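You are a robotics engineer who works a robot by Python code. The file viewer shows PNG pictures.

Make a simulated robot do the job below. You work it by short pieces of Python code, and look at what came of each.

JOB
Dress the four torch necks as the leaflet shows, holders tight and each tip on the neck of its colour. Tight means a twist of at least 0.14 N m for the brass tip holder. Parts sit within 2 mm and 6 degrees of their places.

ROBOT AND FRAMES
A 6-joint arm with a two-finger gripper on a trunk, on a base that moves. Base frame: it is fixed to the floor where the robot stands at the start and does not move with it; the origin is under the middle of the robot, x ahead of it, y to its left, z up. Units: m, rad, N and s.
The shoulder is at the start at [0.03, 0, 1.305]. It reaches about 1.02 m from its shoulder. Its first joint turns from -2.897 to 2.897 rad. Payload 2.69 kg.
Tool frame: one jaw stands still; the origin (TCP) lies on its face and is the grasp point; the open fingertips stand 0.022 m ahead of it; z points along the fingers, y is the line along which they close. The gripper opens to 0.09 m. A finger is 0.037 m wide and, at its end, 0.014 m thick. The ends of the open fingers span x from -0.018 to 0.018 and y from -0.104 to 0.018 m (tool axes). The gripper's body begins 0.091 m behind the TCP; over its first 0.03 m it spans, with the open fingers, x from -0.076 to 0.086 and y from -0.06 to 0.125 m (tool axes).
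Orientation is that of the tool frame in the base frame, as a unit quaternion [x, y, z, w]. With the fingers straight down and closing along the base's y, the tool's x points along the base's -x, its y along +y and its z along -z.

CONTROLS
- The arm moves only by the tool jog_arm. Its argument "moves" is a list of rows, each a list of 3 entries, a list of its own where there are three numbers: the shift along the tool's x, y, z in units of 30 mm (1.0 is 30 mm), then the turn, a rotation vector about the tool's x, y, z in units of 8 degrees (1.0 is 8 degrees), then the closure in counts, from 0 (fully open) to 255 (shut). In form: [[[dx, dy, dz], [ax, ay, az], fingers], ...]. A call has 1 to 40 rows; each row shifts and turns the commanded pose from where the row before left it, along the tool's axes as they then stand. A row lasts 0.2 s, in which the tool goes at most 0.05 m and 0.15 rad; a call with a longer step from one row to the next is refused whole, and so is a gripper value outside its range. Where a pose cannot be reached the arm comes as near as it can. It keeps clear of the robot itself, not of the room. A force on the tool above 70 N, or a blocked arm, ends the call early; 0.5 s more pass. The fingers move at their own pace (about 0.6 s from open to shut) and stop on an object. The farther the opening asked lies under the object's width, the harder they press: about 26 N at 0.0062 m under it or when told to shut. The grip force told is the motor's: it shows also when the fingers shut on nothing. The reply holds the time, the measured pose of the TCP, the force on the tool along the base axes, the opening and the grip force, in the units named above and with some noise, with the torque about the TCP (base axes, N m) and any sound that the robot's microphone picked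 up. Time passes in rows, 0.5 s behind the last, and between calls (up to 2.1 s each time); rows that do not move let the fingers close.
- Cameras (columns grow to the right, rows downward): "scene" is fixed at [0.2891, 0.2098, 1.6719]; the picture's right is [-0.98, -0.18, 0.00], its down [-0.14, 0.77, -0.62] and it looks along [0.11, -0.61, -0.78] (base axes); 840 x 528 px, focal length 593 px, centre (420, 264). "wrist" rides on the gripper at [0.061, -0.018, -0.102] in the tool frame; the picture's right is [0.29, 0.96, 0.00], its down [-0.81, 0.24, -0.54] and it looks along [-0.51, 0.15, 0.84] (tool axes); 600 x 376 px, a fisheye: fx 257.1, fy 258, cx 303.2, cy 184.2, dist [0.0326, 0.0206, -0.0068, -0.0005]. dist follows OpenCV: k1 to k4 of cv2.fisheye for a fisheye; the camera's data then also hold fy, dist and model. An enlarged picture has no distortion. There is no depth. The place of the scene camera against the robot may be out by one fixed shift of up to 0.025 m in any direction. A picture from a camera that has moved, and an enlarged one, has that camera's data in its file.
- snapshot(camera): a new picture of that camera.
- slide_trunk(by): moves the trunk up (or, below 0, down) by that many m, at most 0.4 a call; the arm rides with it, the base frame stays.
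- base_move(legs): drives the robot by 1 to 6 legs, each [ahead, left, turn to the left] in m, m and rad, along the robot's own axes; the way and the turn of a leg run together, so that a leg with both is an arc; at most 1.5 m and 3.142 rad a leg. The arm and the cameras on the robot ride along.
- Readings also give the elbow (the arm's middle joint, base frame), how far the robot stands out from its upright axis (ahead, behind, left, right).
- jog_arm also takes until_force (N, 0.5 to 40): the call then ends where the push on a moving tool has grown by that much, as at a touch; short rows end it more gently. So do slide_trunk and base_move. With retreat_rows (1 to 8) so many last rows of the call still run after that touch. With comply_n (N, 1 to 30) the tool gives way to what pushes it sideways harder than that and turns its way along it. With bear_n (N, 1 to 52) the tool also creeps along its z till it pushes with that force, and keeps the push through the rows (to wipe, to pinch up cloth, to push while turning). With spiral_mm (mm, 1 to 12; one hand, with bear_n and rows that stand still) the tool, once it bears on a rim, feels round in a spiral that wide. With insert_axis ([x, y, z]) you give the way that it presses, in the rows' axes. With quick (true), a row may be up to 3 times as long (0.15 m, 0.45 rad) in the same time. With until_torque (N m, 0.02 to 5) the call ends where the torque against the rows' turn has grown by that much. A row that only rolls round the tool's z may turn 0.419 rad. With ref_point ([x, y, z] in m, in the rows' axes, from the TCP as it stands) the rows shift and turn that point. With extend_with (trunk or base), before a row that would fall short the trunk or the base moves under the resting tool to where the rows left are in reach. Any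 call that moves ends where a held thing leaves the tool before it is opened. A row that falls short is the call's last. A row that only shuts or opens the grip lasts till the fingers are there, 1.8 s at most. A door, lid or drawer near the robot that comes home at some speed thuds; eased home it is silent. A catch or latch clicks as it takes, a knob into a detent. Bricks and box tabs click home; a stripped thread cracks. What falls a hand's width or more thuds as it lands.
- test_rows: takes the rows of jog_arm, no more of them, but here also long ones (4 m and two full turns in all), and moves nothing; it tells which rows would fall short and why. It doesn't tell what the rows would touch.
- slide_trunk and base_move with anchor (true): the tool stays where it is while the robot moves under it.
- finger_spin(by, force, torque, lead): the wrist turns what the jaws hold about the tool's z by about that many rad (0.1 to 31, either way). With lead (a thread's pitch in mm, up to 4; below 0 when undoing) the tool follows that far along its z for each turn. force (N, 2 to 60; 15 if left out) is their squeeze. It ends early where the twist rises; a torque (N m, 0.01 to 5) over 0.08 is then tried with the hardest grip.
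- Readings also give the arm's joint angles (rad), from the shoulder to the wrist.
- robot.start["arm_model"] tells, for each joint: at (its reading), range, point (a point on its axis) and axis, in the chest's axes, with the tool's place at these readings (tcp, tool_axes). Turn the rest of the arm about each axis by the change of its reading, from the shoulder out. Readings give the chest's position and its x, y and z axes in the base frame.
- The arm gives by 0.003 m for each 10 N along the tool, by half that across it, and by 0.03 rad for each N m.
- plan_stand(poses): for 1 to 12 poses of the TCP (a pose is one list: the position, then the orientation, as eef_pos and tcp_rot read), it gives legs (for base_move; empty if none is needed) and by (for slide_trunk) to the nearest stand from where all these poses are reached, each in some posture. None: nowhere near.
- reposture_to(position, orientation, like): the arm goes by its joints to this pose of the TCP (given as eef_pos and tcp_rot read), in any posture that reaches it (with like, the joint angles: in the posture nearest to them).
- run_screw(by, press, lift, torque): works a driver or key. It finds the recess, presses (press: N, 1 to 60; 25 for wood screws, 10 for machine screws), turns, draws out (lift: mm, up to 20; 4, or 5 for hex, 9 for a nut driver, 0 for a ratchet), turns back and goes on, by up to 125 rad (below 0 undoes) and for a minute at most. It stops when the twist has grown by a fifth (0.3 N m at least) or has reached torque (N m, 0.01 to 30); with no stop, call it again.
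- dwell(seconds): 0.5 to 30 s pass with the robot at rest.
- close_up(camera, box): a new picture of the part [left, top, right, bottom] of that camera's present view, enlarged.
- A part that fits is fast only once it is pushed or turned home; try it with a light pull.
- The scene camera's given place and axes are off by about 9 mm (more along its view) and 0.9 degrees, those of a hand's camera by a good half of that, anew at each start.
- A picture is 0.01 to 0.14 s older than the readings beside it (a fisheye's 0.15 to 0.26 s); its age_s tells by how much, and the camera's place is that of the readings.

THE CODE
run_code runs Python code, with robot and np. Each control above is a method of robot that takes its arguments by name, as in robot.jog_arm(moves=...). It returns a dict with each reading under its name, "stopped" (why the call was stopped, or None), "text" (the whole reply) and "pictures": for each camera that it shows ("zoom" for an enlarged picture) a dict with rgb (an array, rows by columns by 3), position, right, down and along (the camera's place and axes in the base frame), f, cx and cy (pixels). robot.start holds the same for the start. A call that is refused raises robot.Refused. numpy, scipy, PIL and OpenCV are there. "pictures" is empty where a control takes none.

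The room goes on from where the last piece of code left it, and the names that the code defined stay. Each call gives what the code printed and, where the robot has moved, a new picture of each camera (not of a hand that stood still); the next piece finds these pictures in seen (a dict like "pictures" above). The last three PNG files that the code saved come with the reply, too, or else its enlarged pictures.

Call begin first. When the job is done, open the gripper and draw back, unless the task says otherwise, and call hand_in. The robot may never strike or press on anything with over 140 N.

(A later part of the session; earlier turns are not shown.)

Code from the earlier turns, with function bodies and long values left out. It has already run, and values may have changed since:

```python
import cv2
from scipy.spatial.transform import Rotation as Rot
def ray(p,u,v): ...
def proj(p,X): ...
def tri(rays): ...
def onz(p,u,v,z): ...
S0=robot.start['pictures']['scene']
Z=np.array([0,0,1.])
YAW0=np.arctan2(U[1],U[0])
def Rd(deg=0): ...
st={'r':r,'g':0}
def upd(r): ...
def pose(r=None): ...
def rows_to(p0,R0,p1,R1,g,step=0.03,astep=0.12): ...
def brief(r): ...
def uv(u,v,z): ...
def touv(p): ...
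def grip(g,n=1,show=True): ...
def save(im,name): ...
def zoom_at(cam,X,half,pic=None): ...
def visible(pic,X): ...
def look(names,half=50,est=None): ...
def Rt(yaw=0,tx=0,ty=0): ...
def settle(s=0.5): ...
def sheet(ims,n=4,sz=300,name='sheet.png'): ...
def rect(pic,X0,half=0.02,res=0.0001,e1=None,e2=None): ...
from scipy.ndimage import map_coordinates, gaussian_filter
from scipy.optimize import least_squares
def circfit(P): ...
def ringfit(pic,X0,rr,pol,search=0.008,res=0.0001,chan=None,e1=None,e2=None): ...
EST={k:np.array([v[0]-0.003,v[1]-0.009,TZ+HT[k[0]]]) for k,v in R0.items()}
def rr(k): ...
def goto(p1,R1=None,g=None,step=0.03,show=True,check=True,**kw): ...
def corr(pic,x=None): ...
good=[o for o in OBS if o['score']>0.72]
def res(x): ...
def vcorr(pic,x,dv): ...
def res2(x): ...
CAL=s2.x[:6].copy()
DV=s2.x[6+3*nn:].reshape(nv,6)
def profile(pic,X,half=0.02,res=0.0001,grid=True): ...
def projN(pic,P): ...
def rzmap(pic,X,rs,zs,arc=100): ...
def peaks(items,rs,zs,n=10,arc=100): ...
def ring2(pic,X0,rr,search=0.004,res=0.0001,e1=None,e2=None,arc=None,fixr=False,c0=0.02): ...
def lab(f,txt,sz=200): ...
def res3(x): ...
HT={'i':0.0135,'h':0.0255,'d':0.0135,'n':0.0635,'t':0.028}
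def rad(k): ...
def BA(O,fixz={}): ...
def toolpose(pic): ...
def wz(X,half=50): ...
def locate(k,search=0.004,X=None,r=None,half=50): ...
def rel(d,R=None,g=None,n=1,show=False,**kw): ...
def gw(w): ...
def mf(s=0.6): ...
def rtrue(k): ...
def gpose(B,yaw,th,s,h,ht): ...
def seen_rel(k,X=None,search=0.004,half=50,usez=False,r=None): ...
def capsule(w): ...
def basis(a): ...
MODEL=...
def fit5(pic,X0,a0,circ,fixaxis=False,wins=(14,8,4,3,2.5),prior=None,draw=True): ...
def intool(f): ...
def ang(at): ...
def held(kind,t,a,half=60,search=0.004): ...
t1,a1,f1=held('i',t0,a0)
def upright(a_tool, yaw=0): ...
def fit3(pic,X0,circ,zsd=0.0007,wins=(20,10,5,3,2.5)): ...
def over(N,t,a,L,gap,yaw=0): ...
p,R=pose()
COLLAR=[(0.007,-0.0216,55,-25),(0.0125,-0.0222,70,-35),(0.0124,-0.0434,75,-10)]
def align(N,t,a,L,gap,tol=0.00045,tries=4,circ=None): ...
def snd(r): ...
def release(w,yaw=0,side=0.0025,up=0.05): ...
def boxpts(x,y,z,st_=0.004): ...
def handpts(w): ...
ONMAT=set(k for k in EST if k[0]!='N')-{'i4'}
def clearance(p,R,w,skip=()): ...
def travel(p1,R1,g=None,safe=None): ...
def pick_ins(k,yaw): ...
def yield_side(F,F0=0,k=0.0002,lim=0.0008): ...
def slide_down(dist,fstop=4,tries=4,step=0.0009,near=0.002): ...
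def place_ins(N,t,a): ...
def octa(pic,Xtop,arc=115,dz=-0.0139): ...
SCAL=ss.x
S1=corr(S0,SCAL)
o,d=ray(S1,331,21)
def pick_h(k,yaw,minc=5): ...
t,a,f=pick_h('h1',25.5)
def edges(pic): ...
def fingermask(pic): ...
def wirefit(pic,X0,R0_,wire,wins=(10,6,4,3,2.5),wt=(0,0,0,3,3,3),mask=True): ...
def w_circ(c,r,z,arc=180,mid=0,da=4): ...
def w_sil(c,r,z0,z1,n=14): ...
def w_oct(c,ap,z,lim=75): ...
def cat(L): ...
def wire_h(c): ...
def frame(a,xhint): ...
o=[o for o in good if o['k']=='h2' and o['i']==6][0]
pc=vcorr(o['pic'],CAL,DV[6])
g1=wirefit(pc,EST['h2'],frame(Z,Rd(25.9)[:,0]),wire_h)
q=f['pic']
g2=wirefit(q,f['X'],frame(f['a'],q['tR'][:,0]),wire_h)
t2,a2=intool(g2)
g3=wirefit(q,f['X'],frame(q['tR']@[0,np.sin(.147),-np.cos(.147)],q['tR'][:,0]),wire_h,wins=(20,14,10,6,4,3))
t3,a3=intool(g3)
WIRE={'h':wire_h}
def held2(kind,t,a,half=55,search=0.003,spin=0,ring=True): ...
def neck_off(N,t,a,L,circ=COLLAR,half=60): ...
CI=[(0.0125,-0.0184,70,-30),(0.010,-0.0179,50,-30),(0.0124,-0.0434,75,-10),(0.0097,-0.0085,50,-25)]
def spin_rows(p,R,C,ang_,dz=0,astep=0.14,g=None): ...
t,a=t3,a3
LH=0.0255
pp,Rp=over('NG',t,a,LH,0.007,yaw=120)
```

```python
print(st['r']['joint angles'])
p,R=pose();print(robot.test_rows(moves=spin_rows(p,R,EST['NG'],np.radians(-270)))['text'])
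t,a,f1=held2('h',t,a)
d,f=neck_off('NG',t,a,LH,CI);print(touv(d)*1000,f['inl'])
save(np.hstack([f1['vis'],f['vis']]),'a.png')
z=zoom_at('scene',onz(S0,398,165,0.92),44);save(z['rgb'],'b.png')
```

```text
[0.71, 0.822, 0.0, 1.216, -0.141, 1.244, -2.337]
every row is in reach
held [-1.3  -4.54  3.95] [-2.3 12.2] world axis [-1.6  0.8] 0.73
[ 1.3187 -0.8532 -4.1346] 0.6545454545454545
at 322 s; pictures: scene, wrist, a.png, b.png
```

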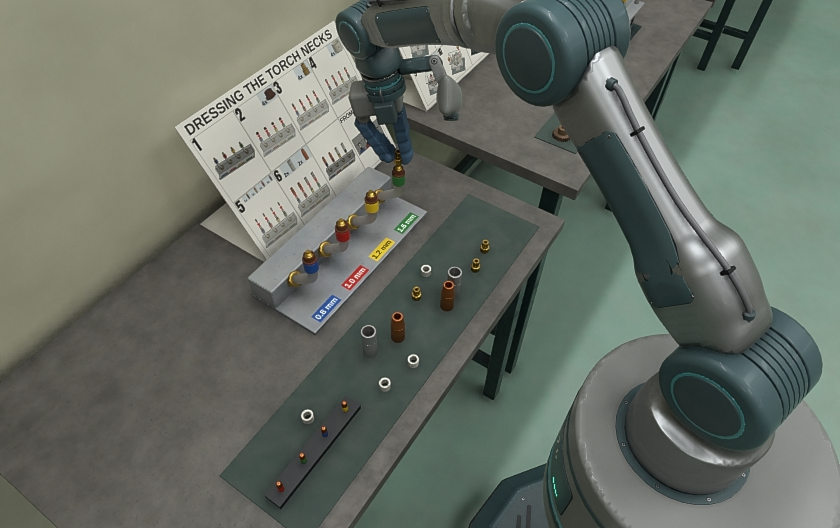

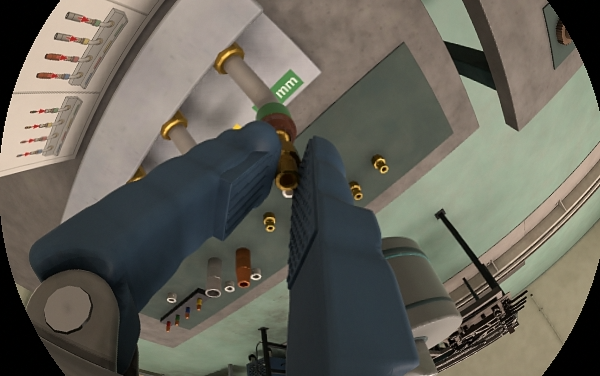

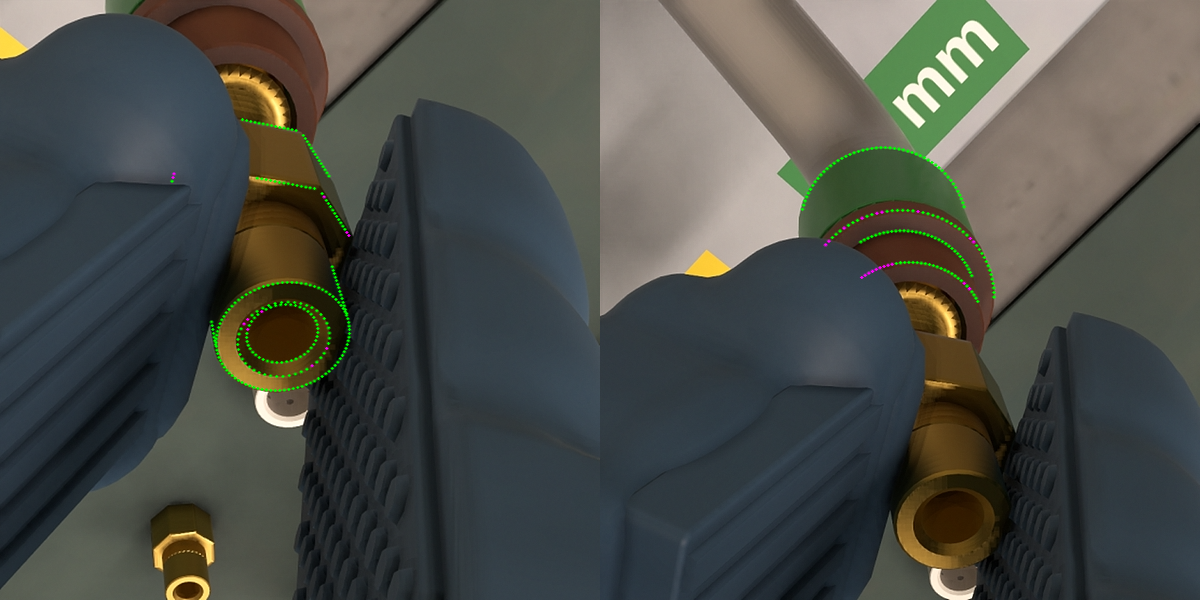

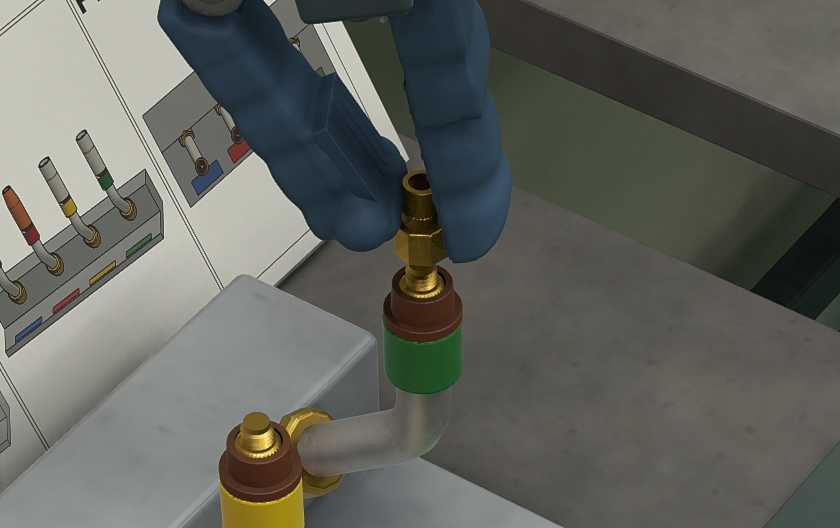

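```python
t=(t+t3)/2;a=(a+a3)/2;a/=np.linalg.norm(a)
d,f=align('NG',t,a,LH,0.002,circ=CI)
z0=pose()[0][2]
r=rel([0,0,-0.010],n=16,until_force=3,show=True);print(snd(r),mf())
d,f=neck_off('NG',t,a,LH,CI);print(touv(d)*1000,f['inl'])
save(f['vis'],'a.png')
z=zoom_at('scene',onz(S0,398,165,0.92),44);save(z['rgb'],'b.png')
```

```text
off [ 0.98 -0.62 -5.05] 0.67
 off [ 0.   -0.66 -2.72] 0.65
 off [-0.2  -0.28 -2.39] 0.62
t=327.5 p=[0.4717, -0.6199, 0.9648] F=[1.2, 1.1, -1.1] T=[-0.02, 0.06, -0.01] w=0.0114 gf=10.0 stop=stopped in row 11: the force on the tool changed by as much as was asked; the commanded pose now lies on the row's line, as far along as the tool got
["stopped in row 11: the force on the tool changed by as much as was asked; the commanded pose now lies on the row's line, as far along as the tool got"] [ 0.96  1.34 -1.17]
[-0.0279 -0.2829  2.7791] 0.6303030303030303
at 328 s; pictures: scene, wrist, a.png, b.png
```

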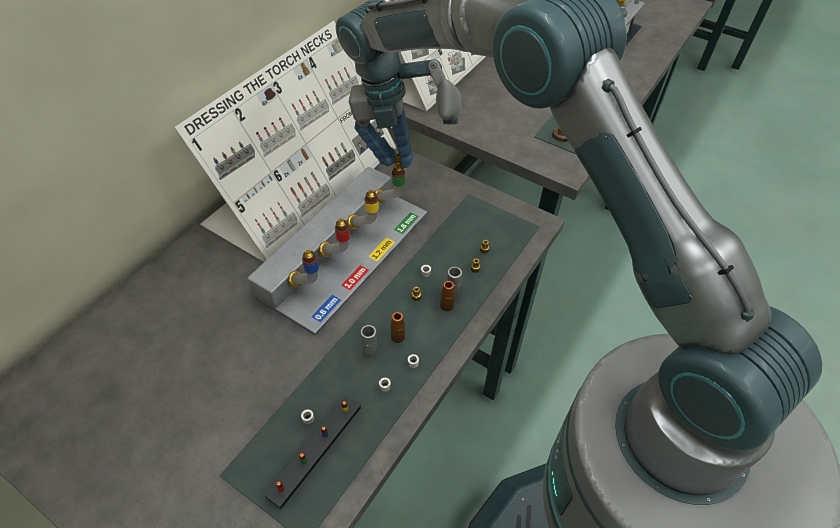

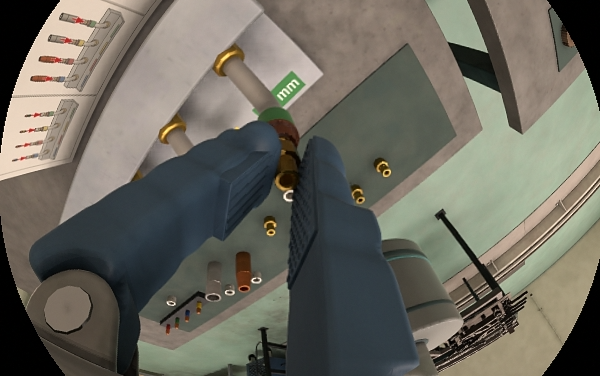

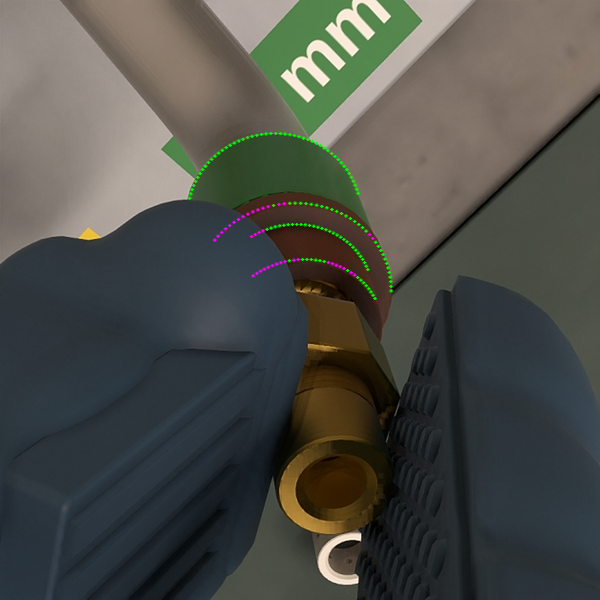

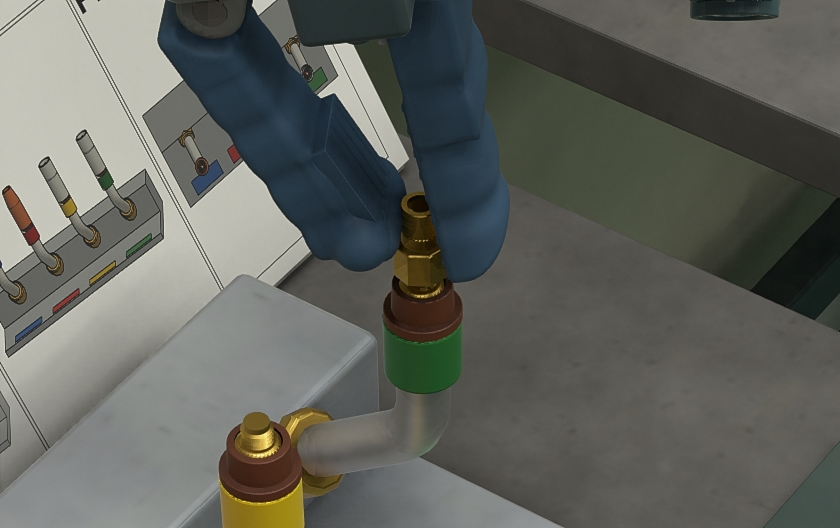

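```python
def ft(n=3,s=0.5):
    F=[];T=[]
    for i in range(n):
        r=settle(s);F.append(r['mean force']);T.append(r['torque'])
    return np.mean(F,0),np.mean(T,0)
def axis_torque(F,T,t,a):
    p,R=pose();c=R@t
    return float((T-np.cross(c,F))[2])
def turn(deg,t,a,dz=0,astep=0.14,**kw):
    p,R=pose();C=p+R@t
    r=upd(robot.jog_arm(moves=spin_rows(p,R,C,np.radians(deg),dz,astep),**kw));return r
def yawnow():
    R=pose()[1];x=-R[:,0];return np.degrees((np.arctan2(x[1],x[0])-YAW0+np.pi)%(2*np.pi)-np.pi)
def status(t,a,n=2):
    F,T=ft(n);p,R=pose();c=p+R@t
    print(f"yaw {yawnow():.0f} F {np.round(F,1)} T {np.round(T,2)} Tz {axis_torque(F,T,t,a):.3f} top {np.round(touv(c)*1000,1)} w {st['r']['gripper_width']} gf {st['r']['grasp_force']}");return F,T
rel([0.0002,0.0002,-0.0015]);status(t,a)
for i in range(3):
    r=turn(-45,t,a,dz=-0.00015,until_torque=0.12);print(snd(r));F,T=status(t,a)
z=zoom_at('scene',onz(S0,398,165,0.92),44);save(z['rgb'],'b.png')
q=wz(EST['NG'],50);save(q['rgb'],'a.png')
```

```text
yaw 120 F [0.2 1.6 3.2] T [0.02 0.04 0.02] Tz 0.019 top [ 681.1 -381.2  961. ] w 0.0114 gf 9.9
[]
yaw 75 F [-0.6  3.9  4.3] T [0.04 0.   0.02] Tz 0.012 top [ 681.8 -381.9  960.4] w 0.0114 gf 9.5
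[]
yaw 30 F [-0.9  6.   4.8] T [ 0.12 -0.05 -0.  ] Tz -0.008 top [ 681.9 -381.   959. ] w 0.0114 gf 9.6
[]
yaw -15 F [1.5 7.3 1.6] T [0.12 0.   0.02] Tz 0.029 top [ 682.2 -381.8  958.9] w 0.0114 gf 9.8
at 337 s; pictures: scene, wrist, b.png, a.png
```

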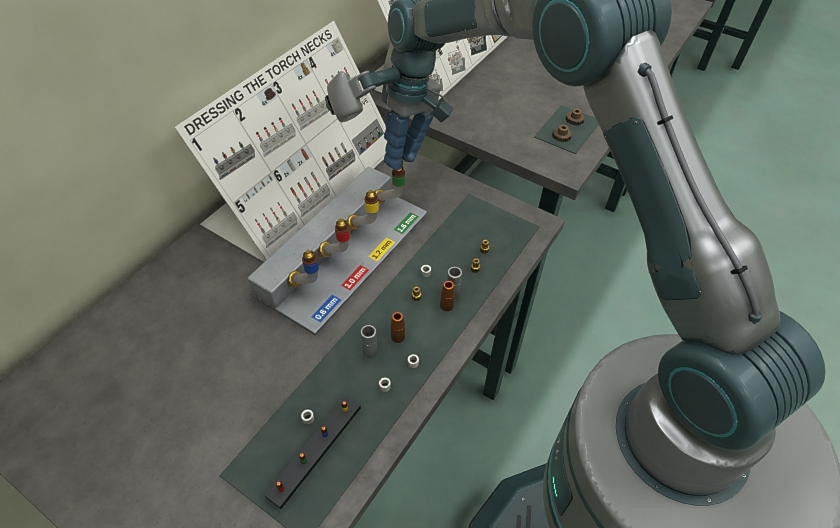

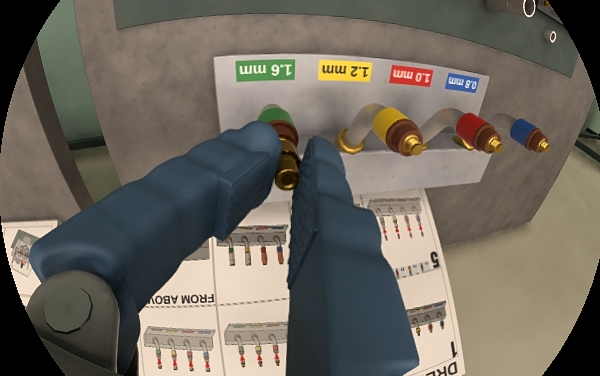

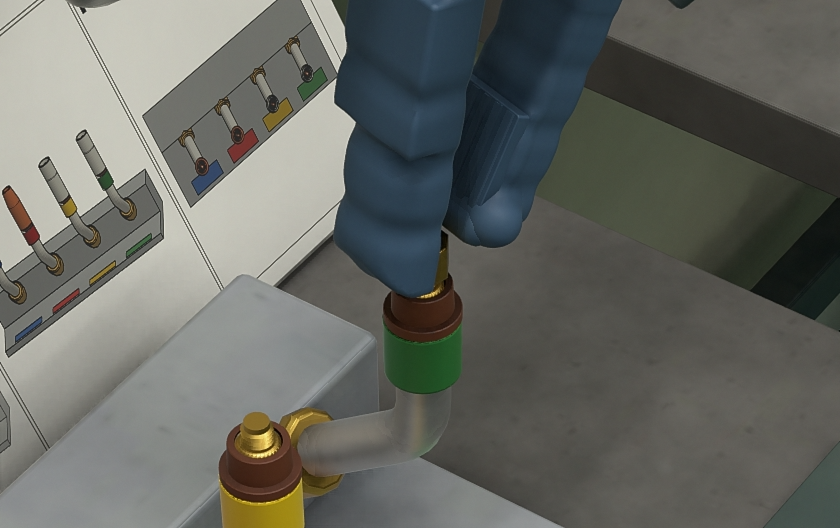

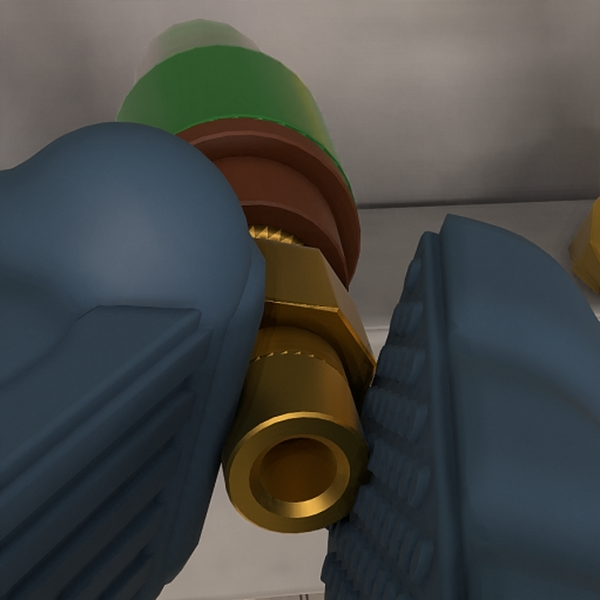

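```python
def relax(F,fz=2.0,k=0.00018,kz=0.0003):
    d=np.array([F[0]*k,F[1]*k,(F[2]-fz)*kz]);n=np.linalg.norm(d)
    if n>0.002:d*=0.002/n
    if n>0.0003: rel(d)
for i in range(3):
    relax(F);status(t,a,1)
    r=turn(-45,t,a,dz=-0.00015,until_torque=0.12);print(snd(r));F,T=status(t,a)
relax(F,0);status(t,a)
print(st['r']['joint angles'])
rel([0,0,0.0015]);F,T=status(t,a)
rel([0,0,-0.0015]);F,T=status(t,a)
z=zoom_at('scene',onz(S0,398,165,0.92),44);save(z['rgb'],'b.png')
q=wz(EST['NG'],50);save(q['rgb'],'a.png')
```

```text
yaw -15 F [2.6 3.1 1.2] T [ 0.03 -0.03  0.  ] Tz -0.003 top [ 682.3 -381.7  958.9] w 0.0114 gf 9.6
[]
yaw -60 F [3.1 1.7 4. ] T [-0.04 -0.03 -0.  ] Tz -0.002 top [ 682.8 -382.   959.7] w 0.0114 gf 9.6
yaw -60 F [3.3 2.  2.3] T [-0.04 -0.07  0.02] Tz 0.024 top [ 682.8 -382.   959.7] w 0.0114 gf 9.8
[]
yaw -105 F [2.9 0.2 1.7] T [-0.02 -0.01 -0.02] Tz -0.018 top [ 683.3 -382.   959.5] w 0.0114 gf 10.0
yaw -105 F [ 2.5 -1.5  1.5] T [ 0.02 -0.04 -0.01] Tz -0.010 top [ 683.3 -382.   959.5] w 0.0114 gf 9.6
[]
yaw -150 F [ 3.6 -5.1  1. ] T [-0.04  0.    0.01] Tz 0.018 top [ 683.5 -383.4  959.3] w 0.0114 gf 9.7
yaw -150 F [ 2.8 -3.  -0.9] T [-0.   -0.06  0.  ] Tz 0.008 top [ 683.6 -383.5  959.3] w 0.0114 gf 9.8
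[0.7, 0.691, 0.0, 1.494, -0.209, 0.829, 2.461]
yaw -150 F [ 0.2 -2.8 -2. ] T [-0.   -0.04 -0.  ] Tz -0.007 top [ 683.6 -383.5  959.3] w 0.0114 gf 9.6
yaw -150 F [ 0.2 -3.3 -0.4] T [-0.02 -0.04 -0.02] Tz -0.023 top [ 683.6 -383.5  959.3] w 0.0114 gf 9.7
at 351 s; pictures: scene, wrist, b.png, a.png
```

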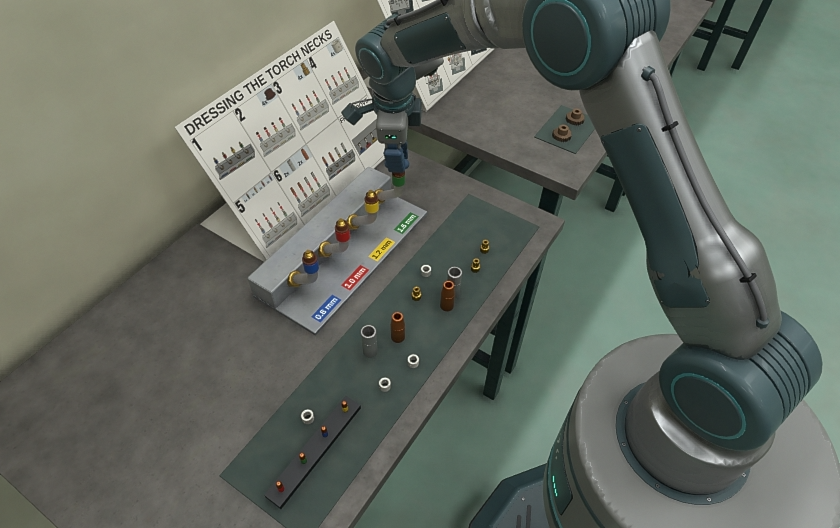

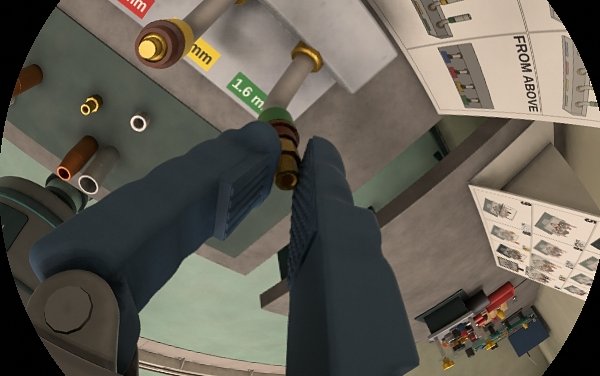

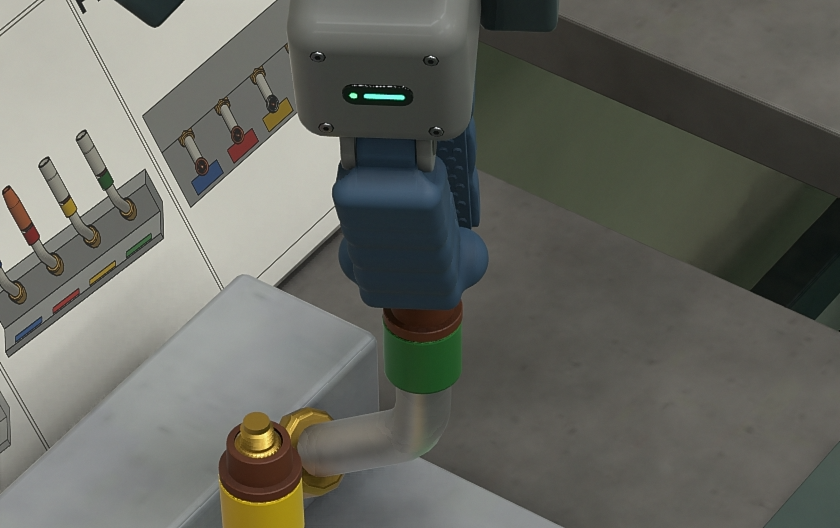

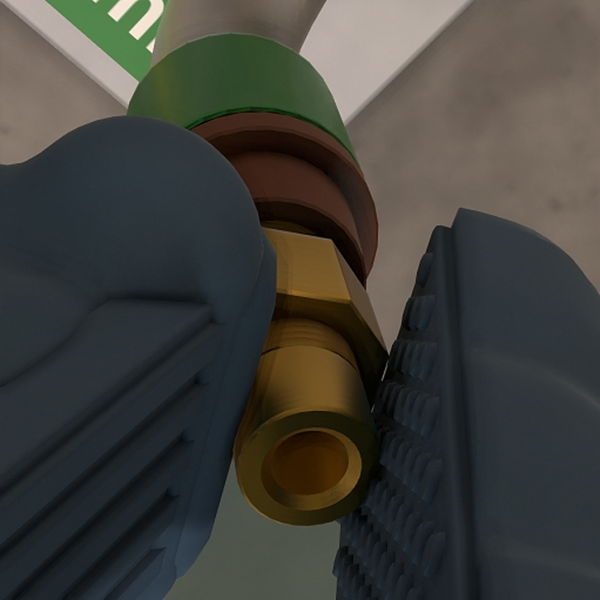

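```python
def unwind(N,t,deg,w=0.021,side=0.0025):
    p,R=pose();C=p+R@t;yh=R[:,1]*[1,1,0];yh/=np.linalg.norm(yh)
    grip(gw(w),show=False);rel(yh*side)
    r=upd(robot.jog_arm(moves=spin_rows(p+yh*side,R,C,np.radians(deg),0,0.145),until_force=5));settle()
    if r['stopped']:print(r['stopped']);raise RuntimeError('touch on unwinding')
def see_holder(N,ztop,half=55,spin=0):
    X=np.array([*EST[N][:2],ztop]);q=wz(X-0.008*Z,half)
    f=ring2(q,X,(0.0058,0.0061),search=0.003)
    f=wirefit(q,f['X'],frame(Z,q['tR'][:,0])@Rot.from_euler('z',spin).as_matrix(),wire_h,wins=(12,8,5,3,2.5),wt=(0,0,1500,1e4,1e4,3))
    sp=np.degrees(np.arctan2(f['R'][:,0]@np.cross(Z,frame(Z,q['tR'][:,0])[:,0]),f['R'][:,0]@frame(Z,q['tR'][:,0])[:,0]))
    tt=q['tR'].T@(f['X']-q['tp']);print('holder in tool',np.round(tt*1000,1),'top',np.round(touv(f['X'])*1000,1),'flat off',round(sp,1),round(f['inl'],2))
    return tt,sp,f
unwind('NG',t,270)
tt,sp,f=see_holder('NG',0.9593)
save(np.hstack([f['pic']['rgb'],f['vis']]),'a.png')
z=zoom_at('scene',onz(S0,398,165,0.92),44);save(z['rgb'],'b.png')
```

```text
holder in tool [-0.8 -7.   3.7] top [ 681.7 -383.2  960.3] flat off 10.3 0.7
at 360 s; pictures: scene, wrist, a.png, b.png
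```

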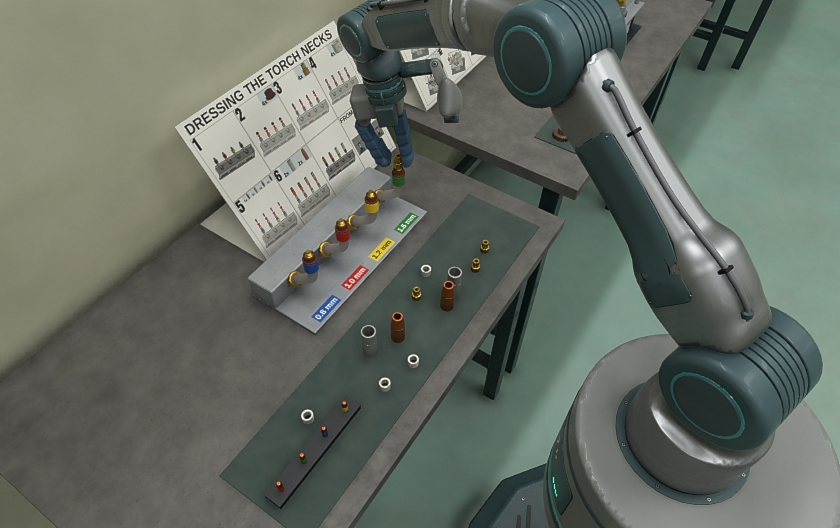

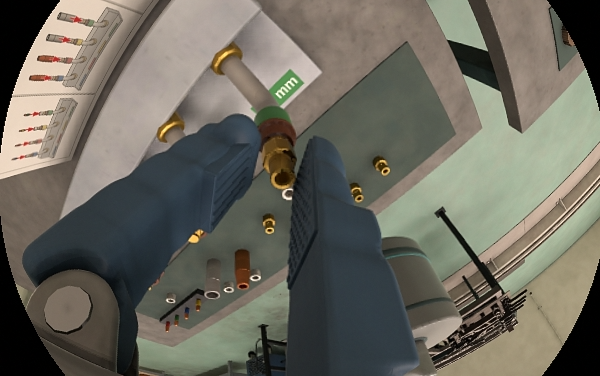

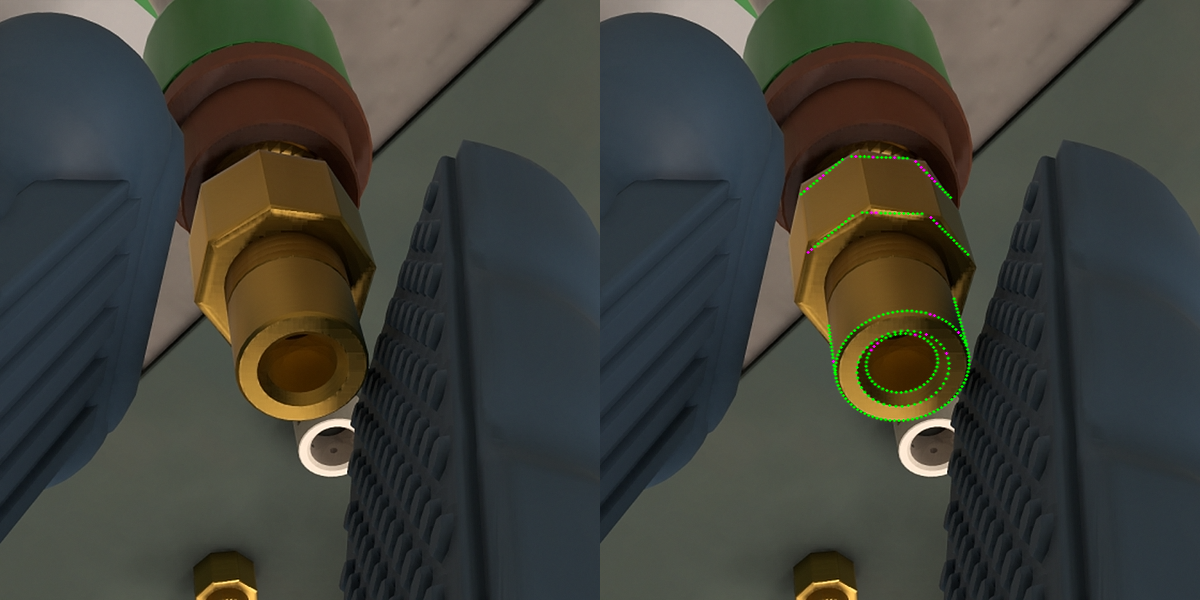

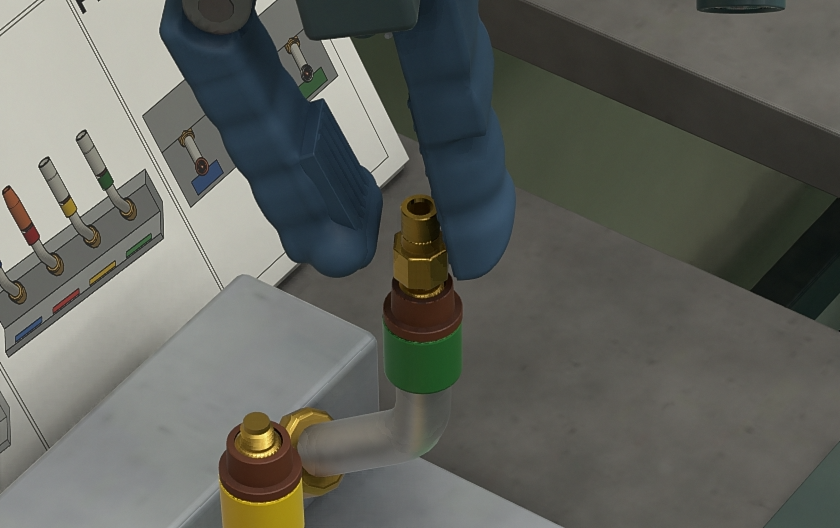

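```python
def see_holder(N,ztop,half=55):
    X=np.array([*EST[N][:2],ztop]);q=wz(X-0.008*Z,half)
    f0=ring2(q,X,(0.0058,0.0061),search=0.003);F0=frame(Z,q['tR'][:,0])
    fs=[wirefit(q,f0['X'],F0@Rot.from_euler('z',s,degrees=True).as_matrix(),wire_h,wins=(10,6,4,2.5),wt=(0,0,1500,1e4,1e4,3)) for s in(-17,-6,6,17)]
    f=max(fs,key=lambda f:f['inl']);sp=np.degrees(np.arctan2(f['R'][:,0]@F0[:,1],f['R'][:,0]@F0[:,0]));sp=(sp+22.5)%45-22.5
    tt=q['tR'].T@(f['X']-q['tp']);print('holder in tool',np.round(tt*1000,1),'top',np.round(touv(f['X'])*1000,1),'flat off',round(sp,1),round(f['inl'],2))
    return tt,sp,f
TH=np.array([-0.0003,-0.0053,0.0015]);AH=np.array([0,np.sin(np.radians(10)),-np.cos(np.radians(10))])
def regrip(N,ztop,w=0.0085,square=True):
    tt,sp,f=see_holder(N,ztop)
    if f['inl']<0.5: save(f['vis'],'bad.png');raise RuntimeError('poor fit')
    p,R=pose();y=yawnow()+(sp if square else 0);R1=Rt(y,-10);C=p+R@tt
    goto(C-R1@(TH+[0,-0.0005,0]),R1,show=False,step=0.004)
    grip(gw(w),n=2,show=False);F,T=ft(1);relax(F,1.0);return f
def stroke(deg,seg=67.5,lead=0.0015,tq=0.09):
    done=0
    while done<deg-1:
        s=min(seg,deg-done);y0=yawnow()
        r=turn(-s,TH,AH,dz=-lead*s/360,until_torque=tq);done+=(y0-yawnow())%360 if r['stopped'] else s
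        F,T=status(TH,AH,1);ss=[x for x in snd(r)]
        if ss:print(ss)
        if r['stopped']: return done,True
        relax(F,1.0)
    return done,False
f=regrip('NG',0.9597)
F,T=status(TH,AH,1)
deg,hit=stroke(270)
print(deg,hit)
q=wz(EST['NG'],50);save(q['rgb'],'a.png')
```

```text
holder in tool [-0.9 -7.   3.9] top [ 681.6 -383.1  960.1] flat off 11.6 0.72
yaw 131 F [1.2 0.2 1.5] T [-0.08  0.13 -0.03] Tz -0.029 top [ 680.7 -383.2  960.5] w 0.0121 gf 14.2
yaw 63 F [-2.8  2.8  0.3] T [0.07 0.11 0.02] Tz 0.020 top [ 681.6 -383.3  960.5] w 0.0113 gf 13.2
yaw -4 F [-1.4  3.3 -0.2] T [ 0.13 -0.04 -0.02] Tz -0.007 top [ 681.5 -383.1  959.6] w 0.0112 gf 13.1
yaw -72 F [3.6 4.6 0.1] T [ 0.05 -0.11  0.  ] Tz 0.023 top [ 681.9 -380.4  959.1] w 0.0112 gf 12.8
yaw -139 F [ 5.  -3.9  0.5] T [-0.04 -0.02  0.02] Tz 0.036 top [ 682.8 -381.3  957.7] w 0.0112 gf 12.4
270.0 False
at 375 s; pictures: scene, wrist, a.png
```

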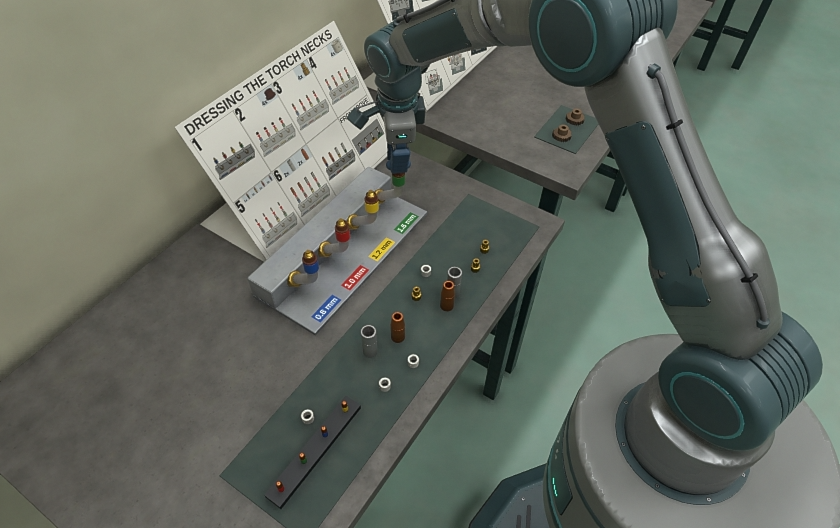

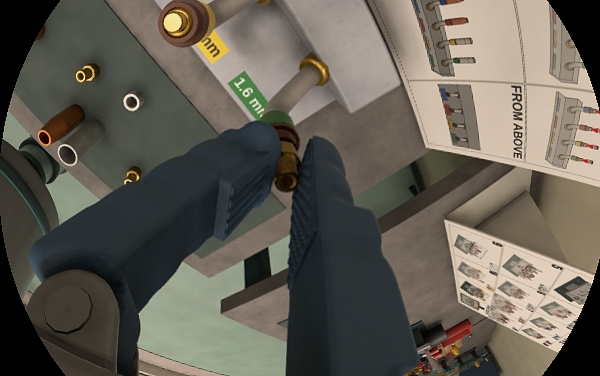

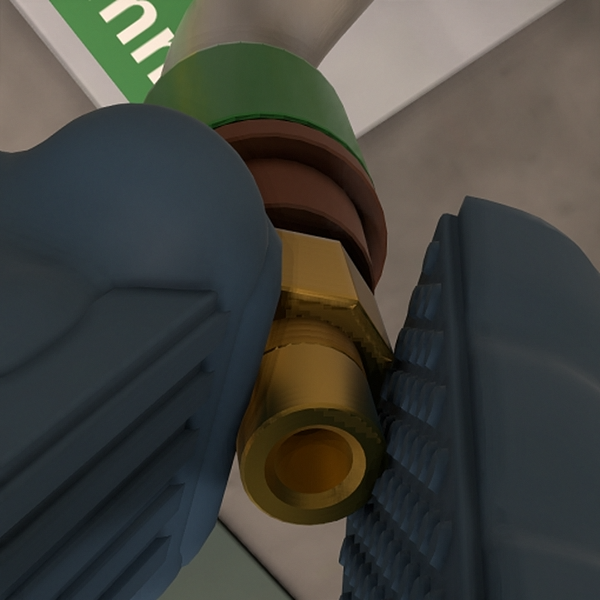

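```python
def sz(N,dz=0.0):
    u,v=proj(S1,EST[N]+dz*Z);z=robot.close_up(camera='scene',box=[int(u-70),int(v-44),int(u+70),int(v+44)])['pictures']['zoom']
    q=corr(z,SCAL);return q
def ring_height(q,X,radii,zlo,zhi):
    zs=np.arange(zlo,zhi,0.0001);M=sum(rzmap(q,X,np.array([r-0.0001,r,r+0.0001]),zs+dz,arc=180).max(1) for r,dz in radii)/len(radii)
    return zs[M.argmax()],M.max()
SN={}
def scene_axis(N):
    q=sz(N);f=fit3(q,EST[N],[(0.0125,-0.0184,80),(0.0125,-0.0217,80),(0.0124,-0.0434,80),(0.010,-0.0179,70)],zsd=0.00002);SN[N]=f['X'];return f
def holder_h(N):
    q=sz(N);z,s=ring_height(q,SN[N],[(0.0058,-0.0002),(0.0041,0),(0.0032,-0.0009)],0.012,0.028);print(N,'holder top over stud top',round(z*1000,1),round(s,2));return z,q
unwind('NG',TH,270,w=0.023,side=0.0035)
f=scene_axis('NG');print((f['X']-EST['NG'])*1000,f['inl']);save(f['vis'],'b.png')
h,q=holder_h('NG')
f=regrip('NG',0.938+h);save(f['vis'],'a.png')
deg,hit=stroke(270);print(deg,hit)
```

```text
[-5.2275 20.2623 23.2341] 0.7559808612440191
NG holder top over stud top 20.3 0.82
holder in tool [ 0.2 -7.7  0.3] top [ 682.4 -383.2  957.7] flat off -18.1 0.74
yaw 46 F [-0.7  1.1  2.1] T [ 0.06  0.02 -0.01] Tz -0.009 top [ 682.1 -383.5  958.3] w 0.0123 gf 14.1
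yaw -22 F [ 4.6 -0.2  0.2] T [ 0.02 -0.13 -0.01] Tz -0.028 top [ 682.1 -381.6  958.8] w 0.0123 gf 14.3
yaw -89 F [ 4.  -3.   0.1] T [-0.07 -0.12  0.  ] Tz -0.008 top [ 683.7 -382.2  958.5] w 0.0123 gf 14.1
yaw -157 F [ 0.6 -5.2 -0.3] T [-0.22 -0.05  0.03] Tz 0.031 top [ 683.3 -380.8  957.8] w 0.0123 gf 14.0
270.0 False
at 400 s; pictures: scene, wrist, b.png, a.png
```

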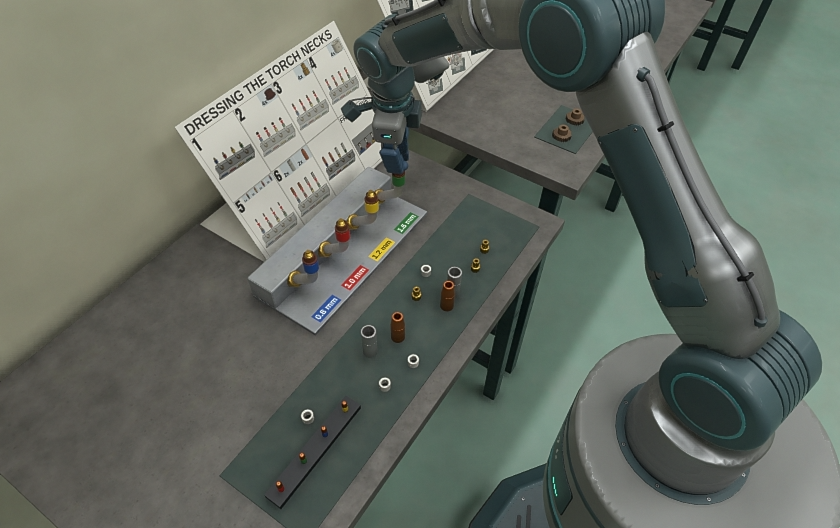

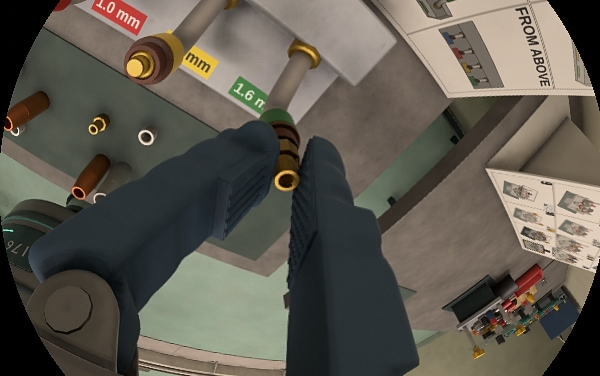

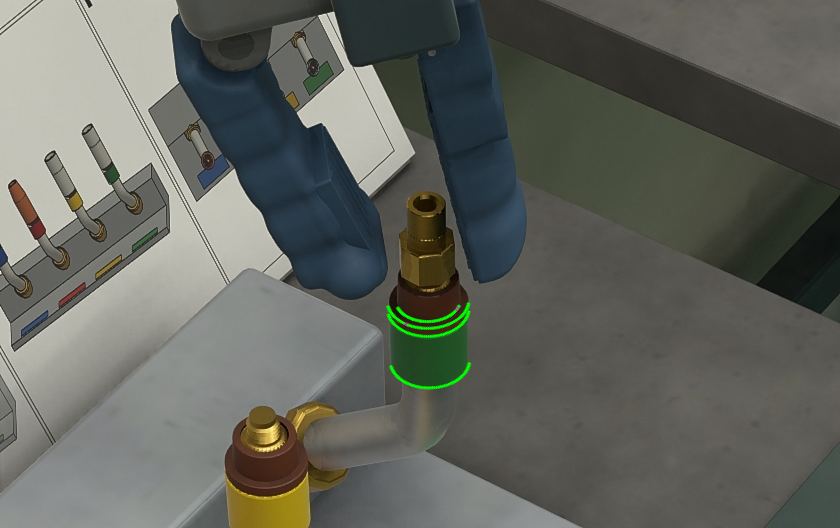

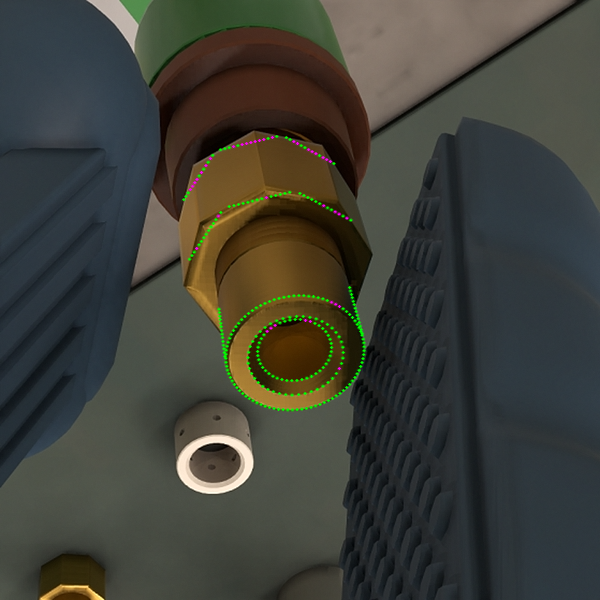

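```python
def w_octv(c,lim=65):
    P=[];rv=0.008/np.cos(np.pi/8)
    for j in range(8):
        a=(j+.5)*np.pi/4;n=np.array([np.cos(a),np.sin(a),0])
        if np.degrees(np.arccos(n[:2]@c[:2]/np.hypot(c[0],c[1])))>lim:continue
        for z in np.linspace(-0.0148,-0.0245,14):P.append(rv*n+z*Z)
    return np.array(P),np.tile([0,0,1.],(len(P),1))
def oct_angle(q,X,F0):
    g=gaussian_filter(np.log(q['rgb'].astype(np.float32)+15),(1.2,1.2,0));gy,gx=np.gradient(g,axis=(0,1));fm=fingermask(q);sc=[];A=np.arange(-22.5,22.5,1.)
    for s in A:
        R=F0@Rot.from_euler('z',s,degrees=True).as_matrix();c=R.T@(q['position']-X)
        P,T=cat([w_oct(c,0.008,-0.0139),w_oct(c,0.008,-0.0254),w_octv(c)])
        u=projN(q,X+P@R.T);t=projN(q,X+(P+1e-5*T)@R.T)-u;t/=np.linalg.norm(t,axis=1,keepdims=True);n=np.c_[t[:,1],-t[:,0]]
        o=np.arange(-3,3.1,1);xs=u[:,:1]+n[:,:1]*o;ys=u[:,1:]+n[:,1:]*o;pr=0;pt=0
        for ch in range(3):
            a_=map_coordinates(gx[...,ch],[ys,xs],order=1);b_=map_coordinates(gy[...,ch],[ys,xs],order=1)
            pr=pr+(a_*n[:,:1]+b_*n[:,1:])**2;pt=pt+(a_*t[:,:1]+b_*t[:,1:])**2
        e=np.sqrt(np.maximum(pr-30*pt,0)).max(1);ui=np.clip(np.round(u).astype(int),0,599);fr=~fm[ui[:,1],ui[:,0]]
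        sc.append((e/(e+0.02))[fr].mean())
    sc=np.array(sc);sc=(sc+np.roll(sc,1)+np.roll(sc,-1))/3
    return A[sc.argmax()],sc.max()-np.median(sc)
def wire_h0(c): return cat([w_circ(c,0.00596,-0.0003),w_circ(c,0.0032,-0.0009,da=8),w_circ(c,0.0041,0,da=8),w_sil(c,0.006,-0.001,-0.0085)])
def see_holder(N,ztop,half=55):
    X=np.array([*EST[N][:2],ztop]);q=wz(X-0.008*Z,half)
    f0=ring2(q,X,(0.0058,0.0061),search=0.003);F0=frame(Z,q['tR'][:,0])
    f=wirefit(q,f0['X'],F0,wire_h0,wins=(6,4,2.5),wt=(0,0,1500,1e4,1e4,1e4))
    sp,sc=oct_angle(q,f['X'],F0)
    f=wirefit(q,f['X'],F0@Rot.from_euler('z',sp,degrees=True).as_matrix(),wire_h,wins=(4,2.5),wt=(0,0,1500,1e4,1e4,1e4))
    tt=q['tR'].T@(f['X']-q['tp']);print('holder in tool',np.round(tt*1000,1),'top',np.round(touv(f['X'])*1000,1),'flat off',round(sp,1),round(sc,2),round(f['inl'],2))
    return tt,sp,f
def fixz(q,X,z):
    return q['position']+(X-q['position'])*(z-q['position'][2])/(X[2]-q['position'][2])
def scene_axis(N):
    q=sz(N);C=[(0.0125,-0.0184,80),(0.0125,-0.0217,80),(0.0124,-0.0434,80),(0.010,-0.0179,70)]
    f=fit3(q,EST[N],C);X=fixz(q,f['X']-0.028*Z,EST[N][2]-0.028)+0.028*Z;SN[N]=X;return f
unwind('NG',TH,270,w=0.023,side=0.0035)
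f=scene_axis('NG');print((SN['NG']-EST['NG'])*1000,f['inl']);save(f['vis'],'b.png')
h,q=holder_h('NG')
tt,sp,f=see_holder('NG',0.938+h);save(np.hstack([f['pic']['rgb'],f['vis']]),'a.png')
```

```text
[ 0.2989 -4.0747  0.    ] 0.8133971291866029
NG holder top over stud top 20.7 0.78
holder in tool [-0.  -7.4  0.4] top [ 680.9 -383.3  958.1] flat off 16.5 0.47 0.66
at 409 s; pictures: scene, wrist, b.png, a.png
```

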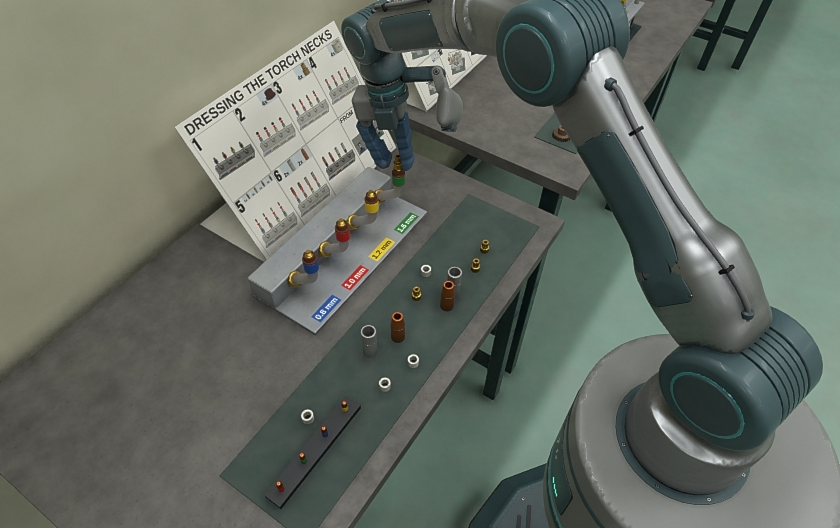

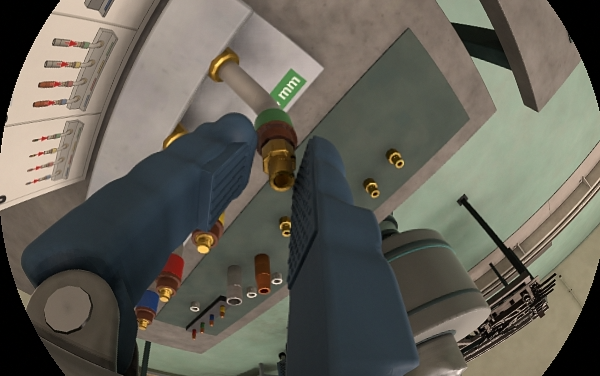

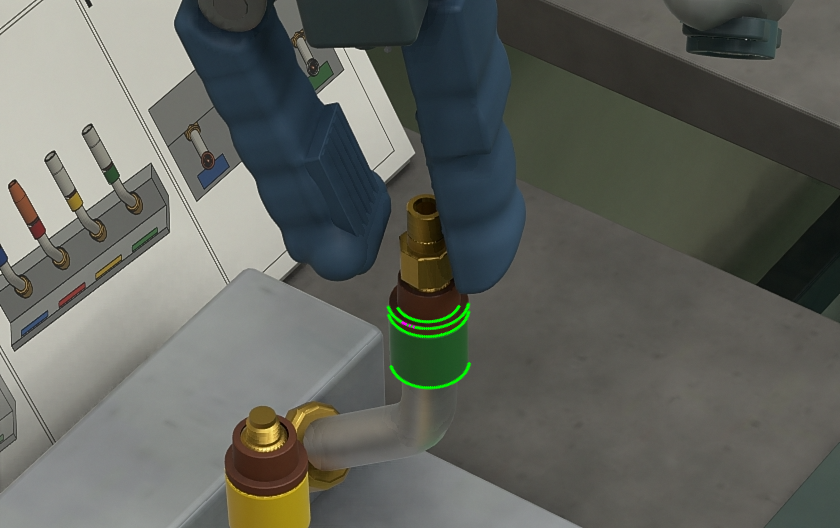

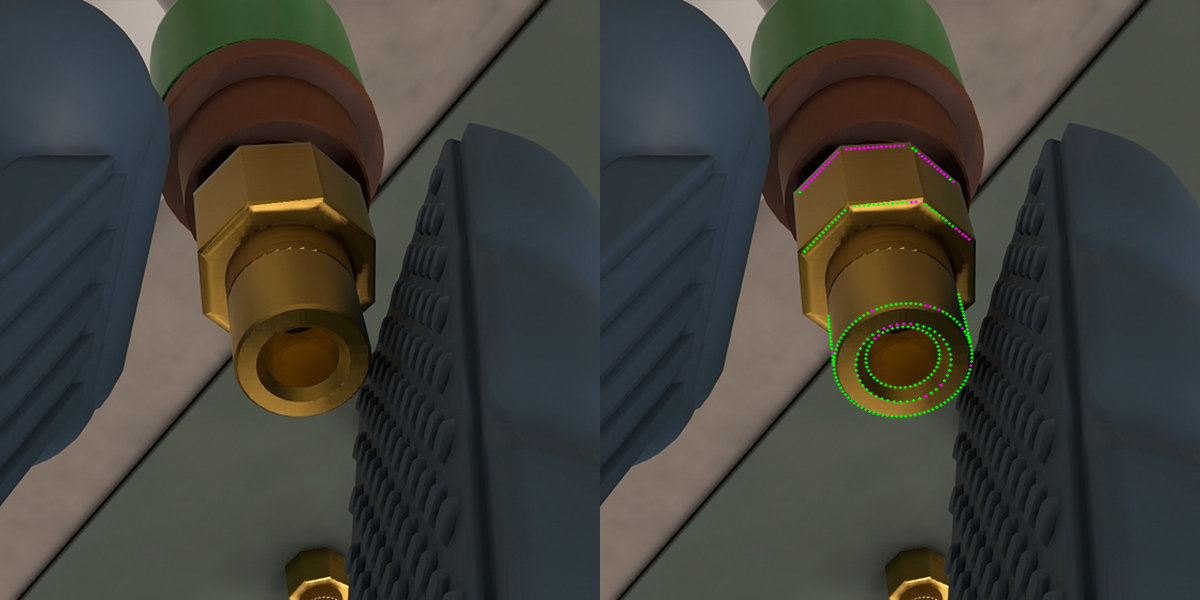

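```python
def axis_height(q,P,A):
    # height at which the sight line through P passes the vertical through A, and the miss
    o=q['position'];d=P-o;dh=d[:2];s=((A[:2]-o[:2])@dh)/(dh@dh);Q=o+s*d
    return Q[2]-A[2],float(np.linalg.norm((Q-A)[:2]))
def holder_state(N,ztop,show=True):
    tt,sp,f=see_holder(N,ztop);q=f['pic']
    g=wirefit(q,f['X'],f['R'],wire_h,wins=(8,6,4,2.5),wt=(0,0,300,3,3,3))
    q2=wz(EST[N]-0.015*Z,60);n=fit3(q2,EST[N],CI)
    zb=(g['X']-0.0255*g['a'])[2];A=fixz(q2,n['X']-0.028*Z,EST[N][2]-0.028)+0.028*Z
    hb,miss=axis_height(q,g['X']-0.0255*g['a'],A)
    print(' wrist: bottom',round(hb*1000,1),'miss',round(miss*1000,1),'tilt',np.round(np.degrees(touv(g['a'])[:2]),1),round(g['inl'],2),round(n['inl'],2))
    qs=sz(N);X=SN[N]+(ztop-EST[N][2])*Z;r0=ring2(qs,X,(0.0058,0.0061),search=0.004)
    gs=wirefit(qs,r0['X'],g['R'],wire_h,wins=(6,4,3,2),wt=(0,0,3e4,3,3,3))
    hs,miss=axis_height(qs,gs['X']-0.0255*gs['a'],SN[N]);print(' scene: bottom',round(hs*1000,1),'miss',round(miss*1000,1),'tilt',np.round(np.degrees(touv(gs['a'])[:2]),1),round(gs['inl'],2))
    if show:
        u,v=proj(qs,SN[N]).astype(int);save(np.hstack([g['vis'],cv2.resize(gs['vis'][max(0,v-100):v+100,u-100:u+100],(600,600)),cv2.resize(qs['rgb'][max(0,v-100):v+100,u-100:u+100],(600,600))]),'a.png')
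    return hb,hs
holder_state('NG',0.958)
```

```text
holder in tool [-0.  -7.4  0.5] top [ 680.9 -383.3  958.1] flat off 16.5 0.48 0.63
 wrist: bottom -7.3 miss 0.0 tilt [-0.9  0.9] 0.79 0.79
 scene: bottom -7.1 miss 0.7 tilt [ 4.4 -4.8] 0.75
at 409 s; pictures: a.png
```

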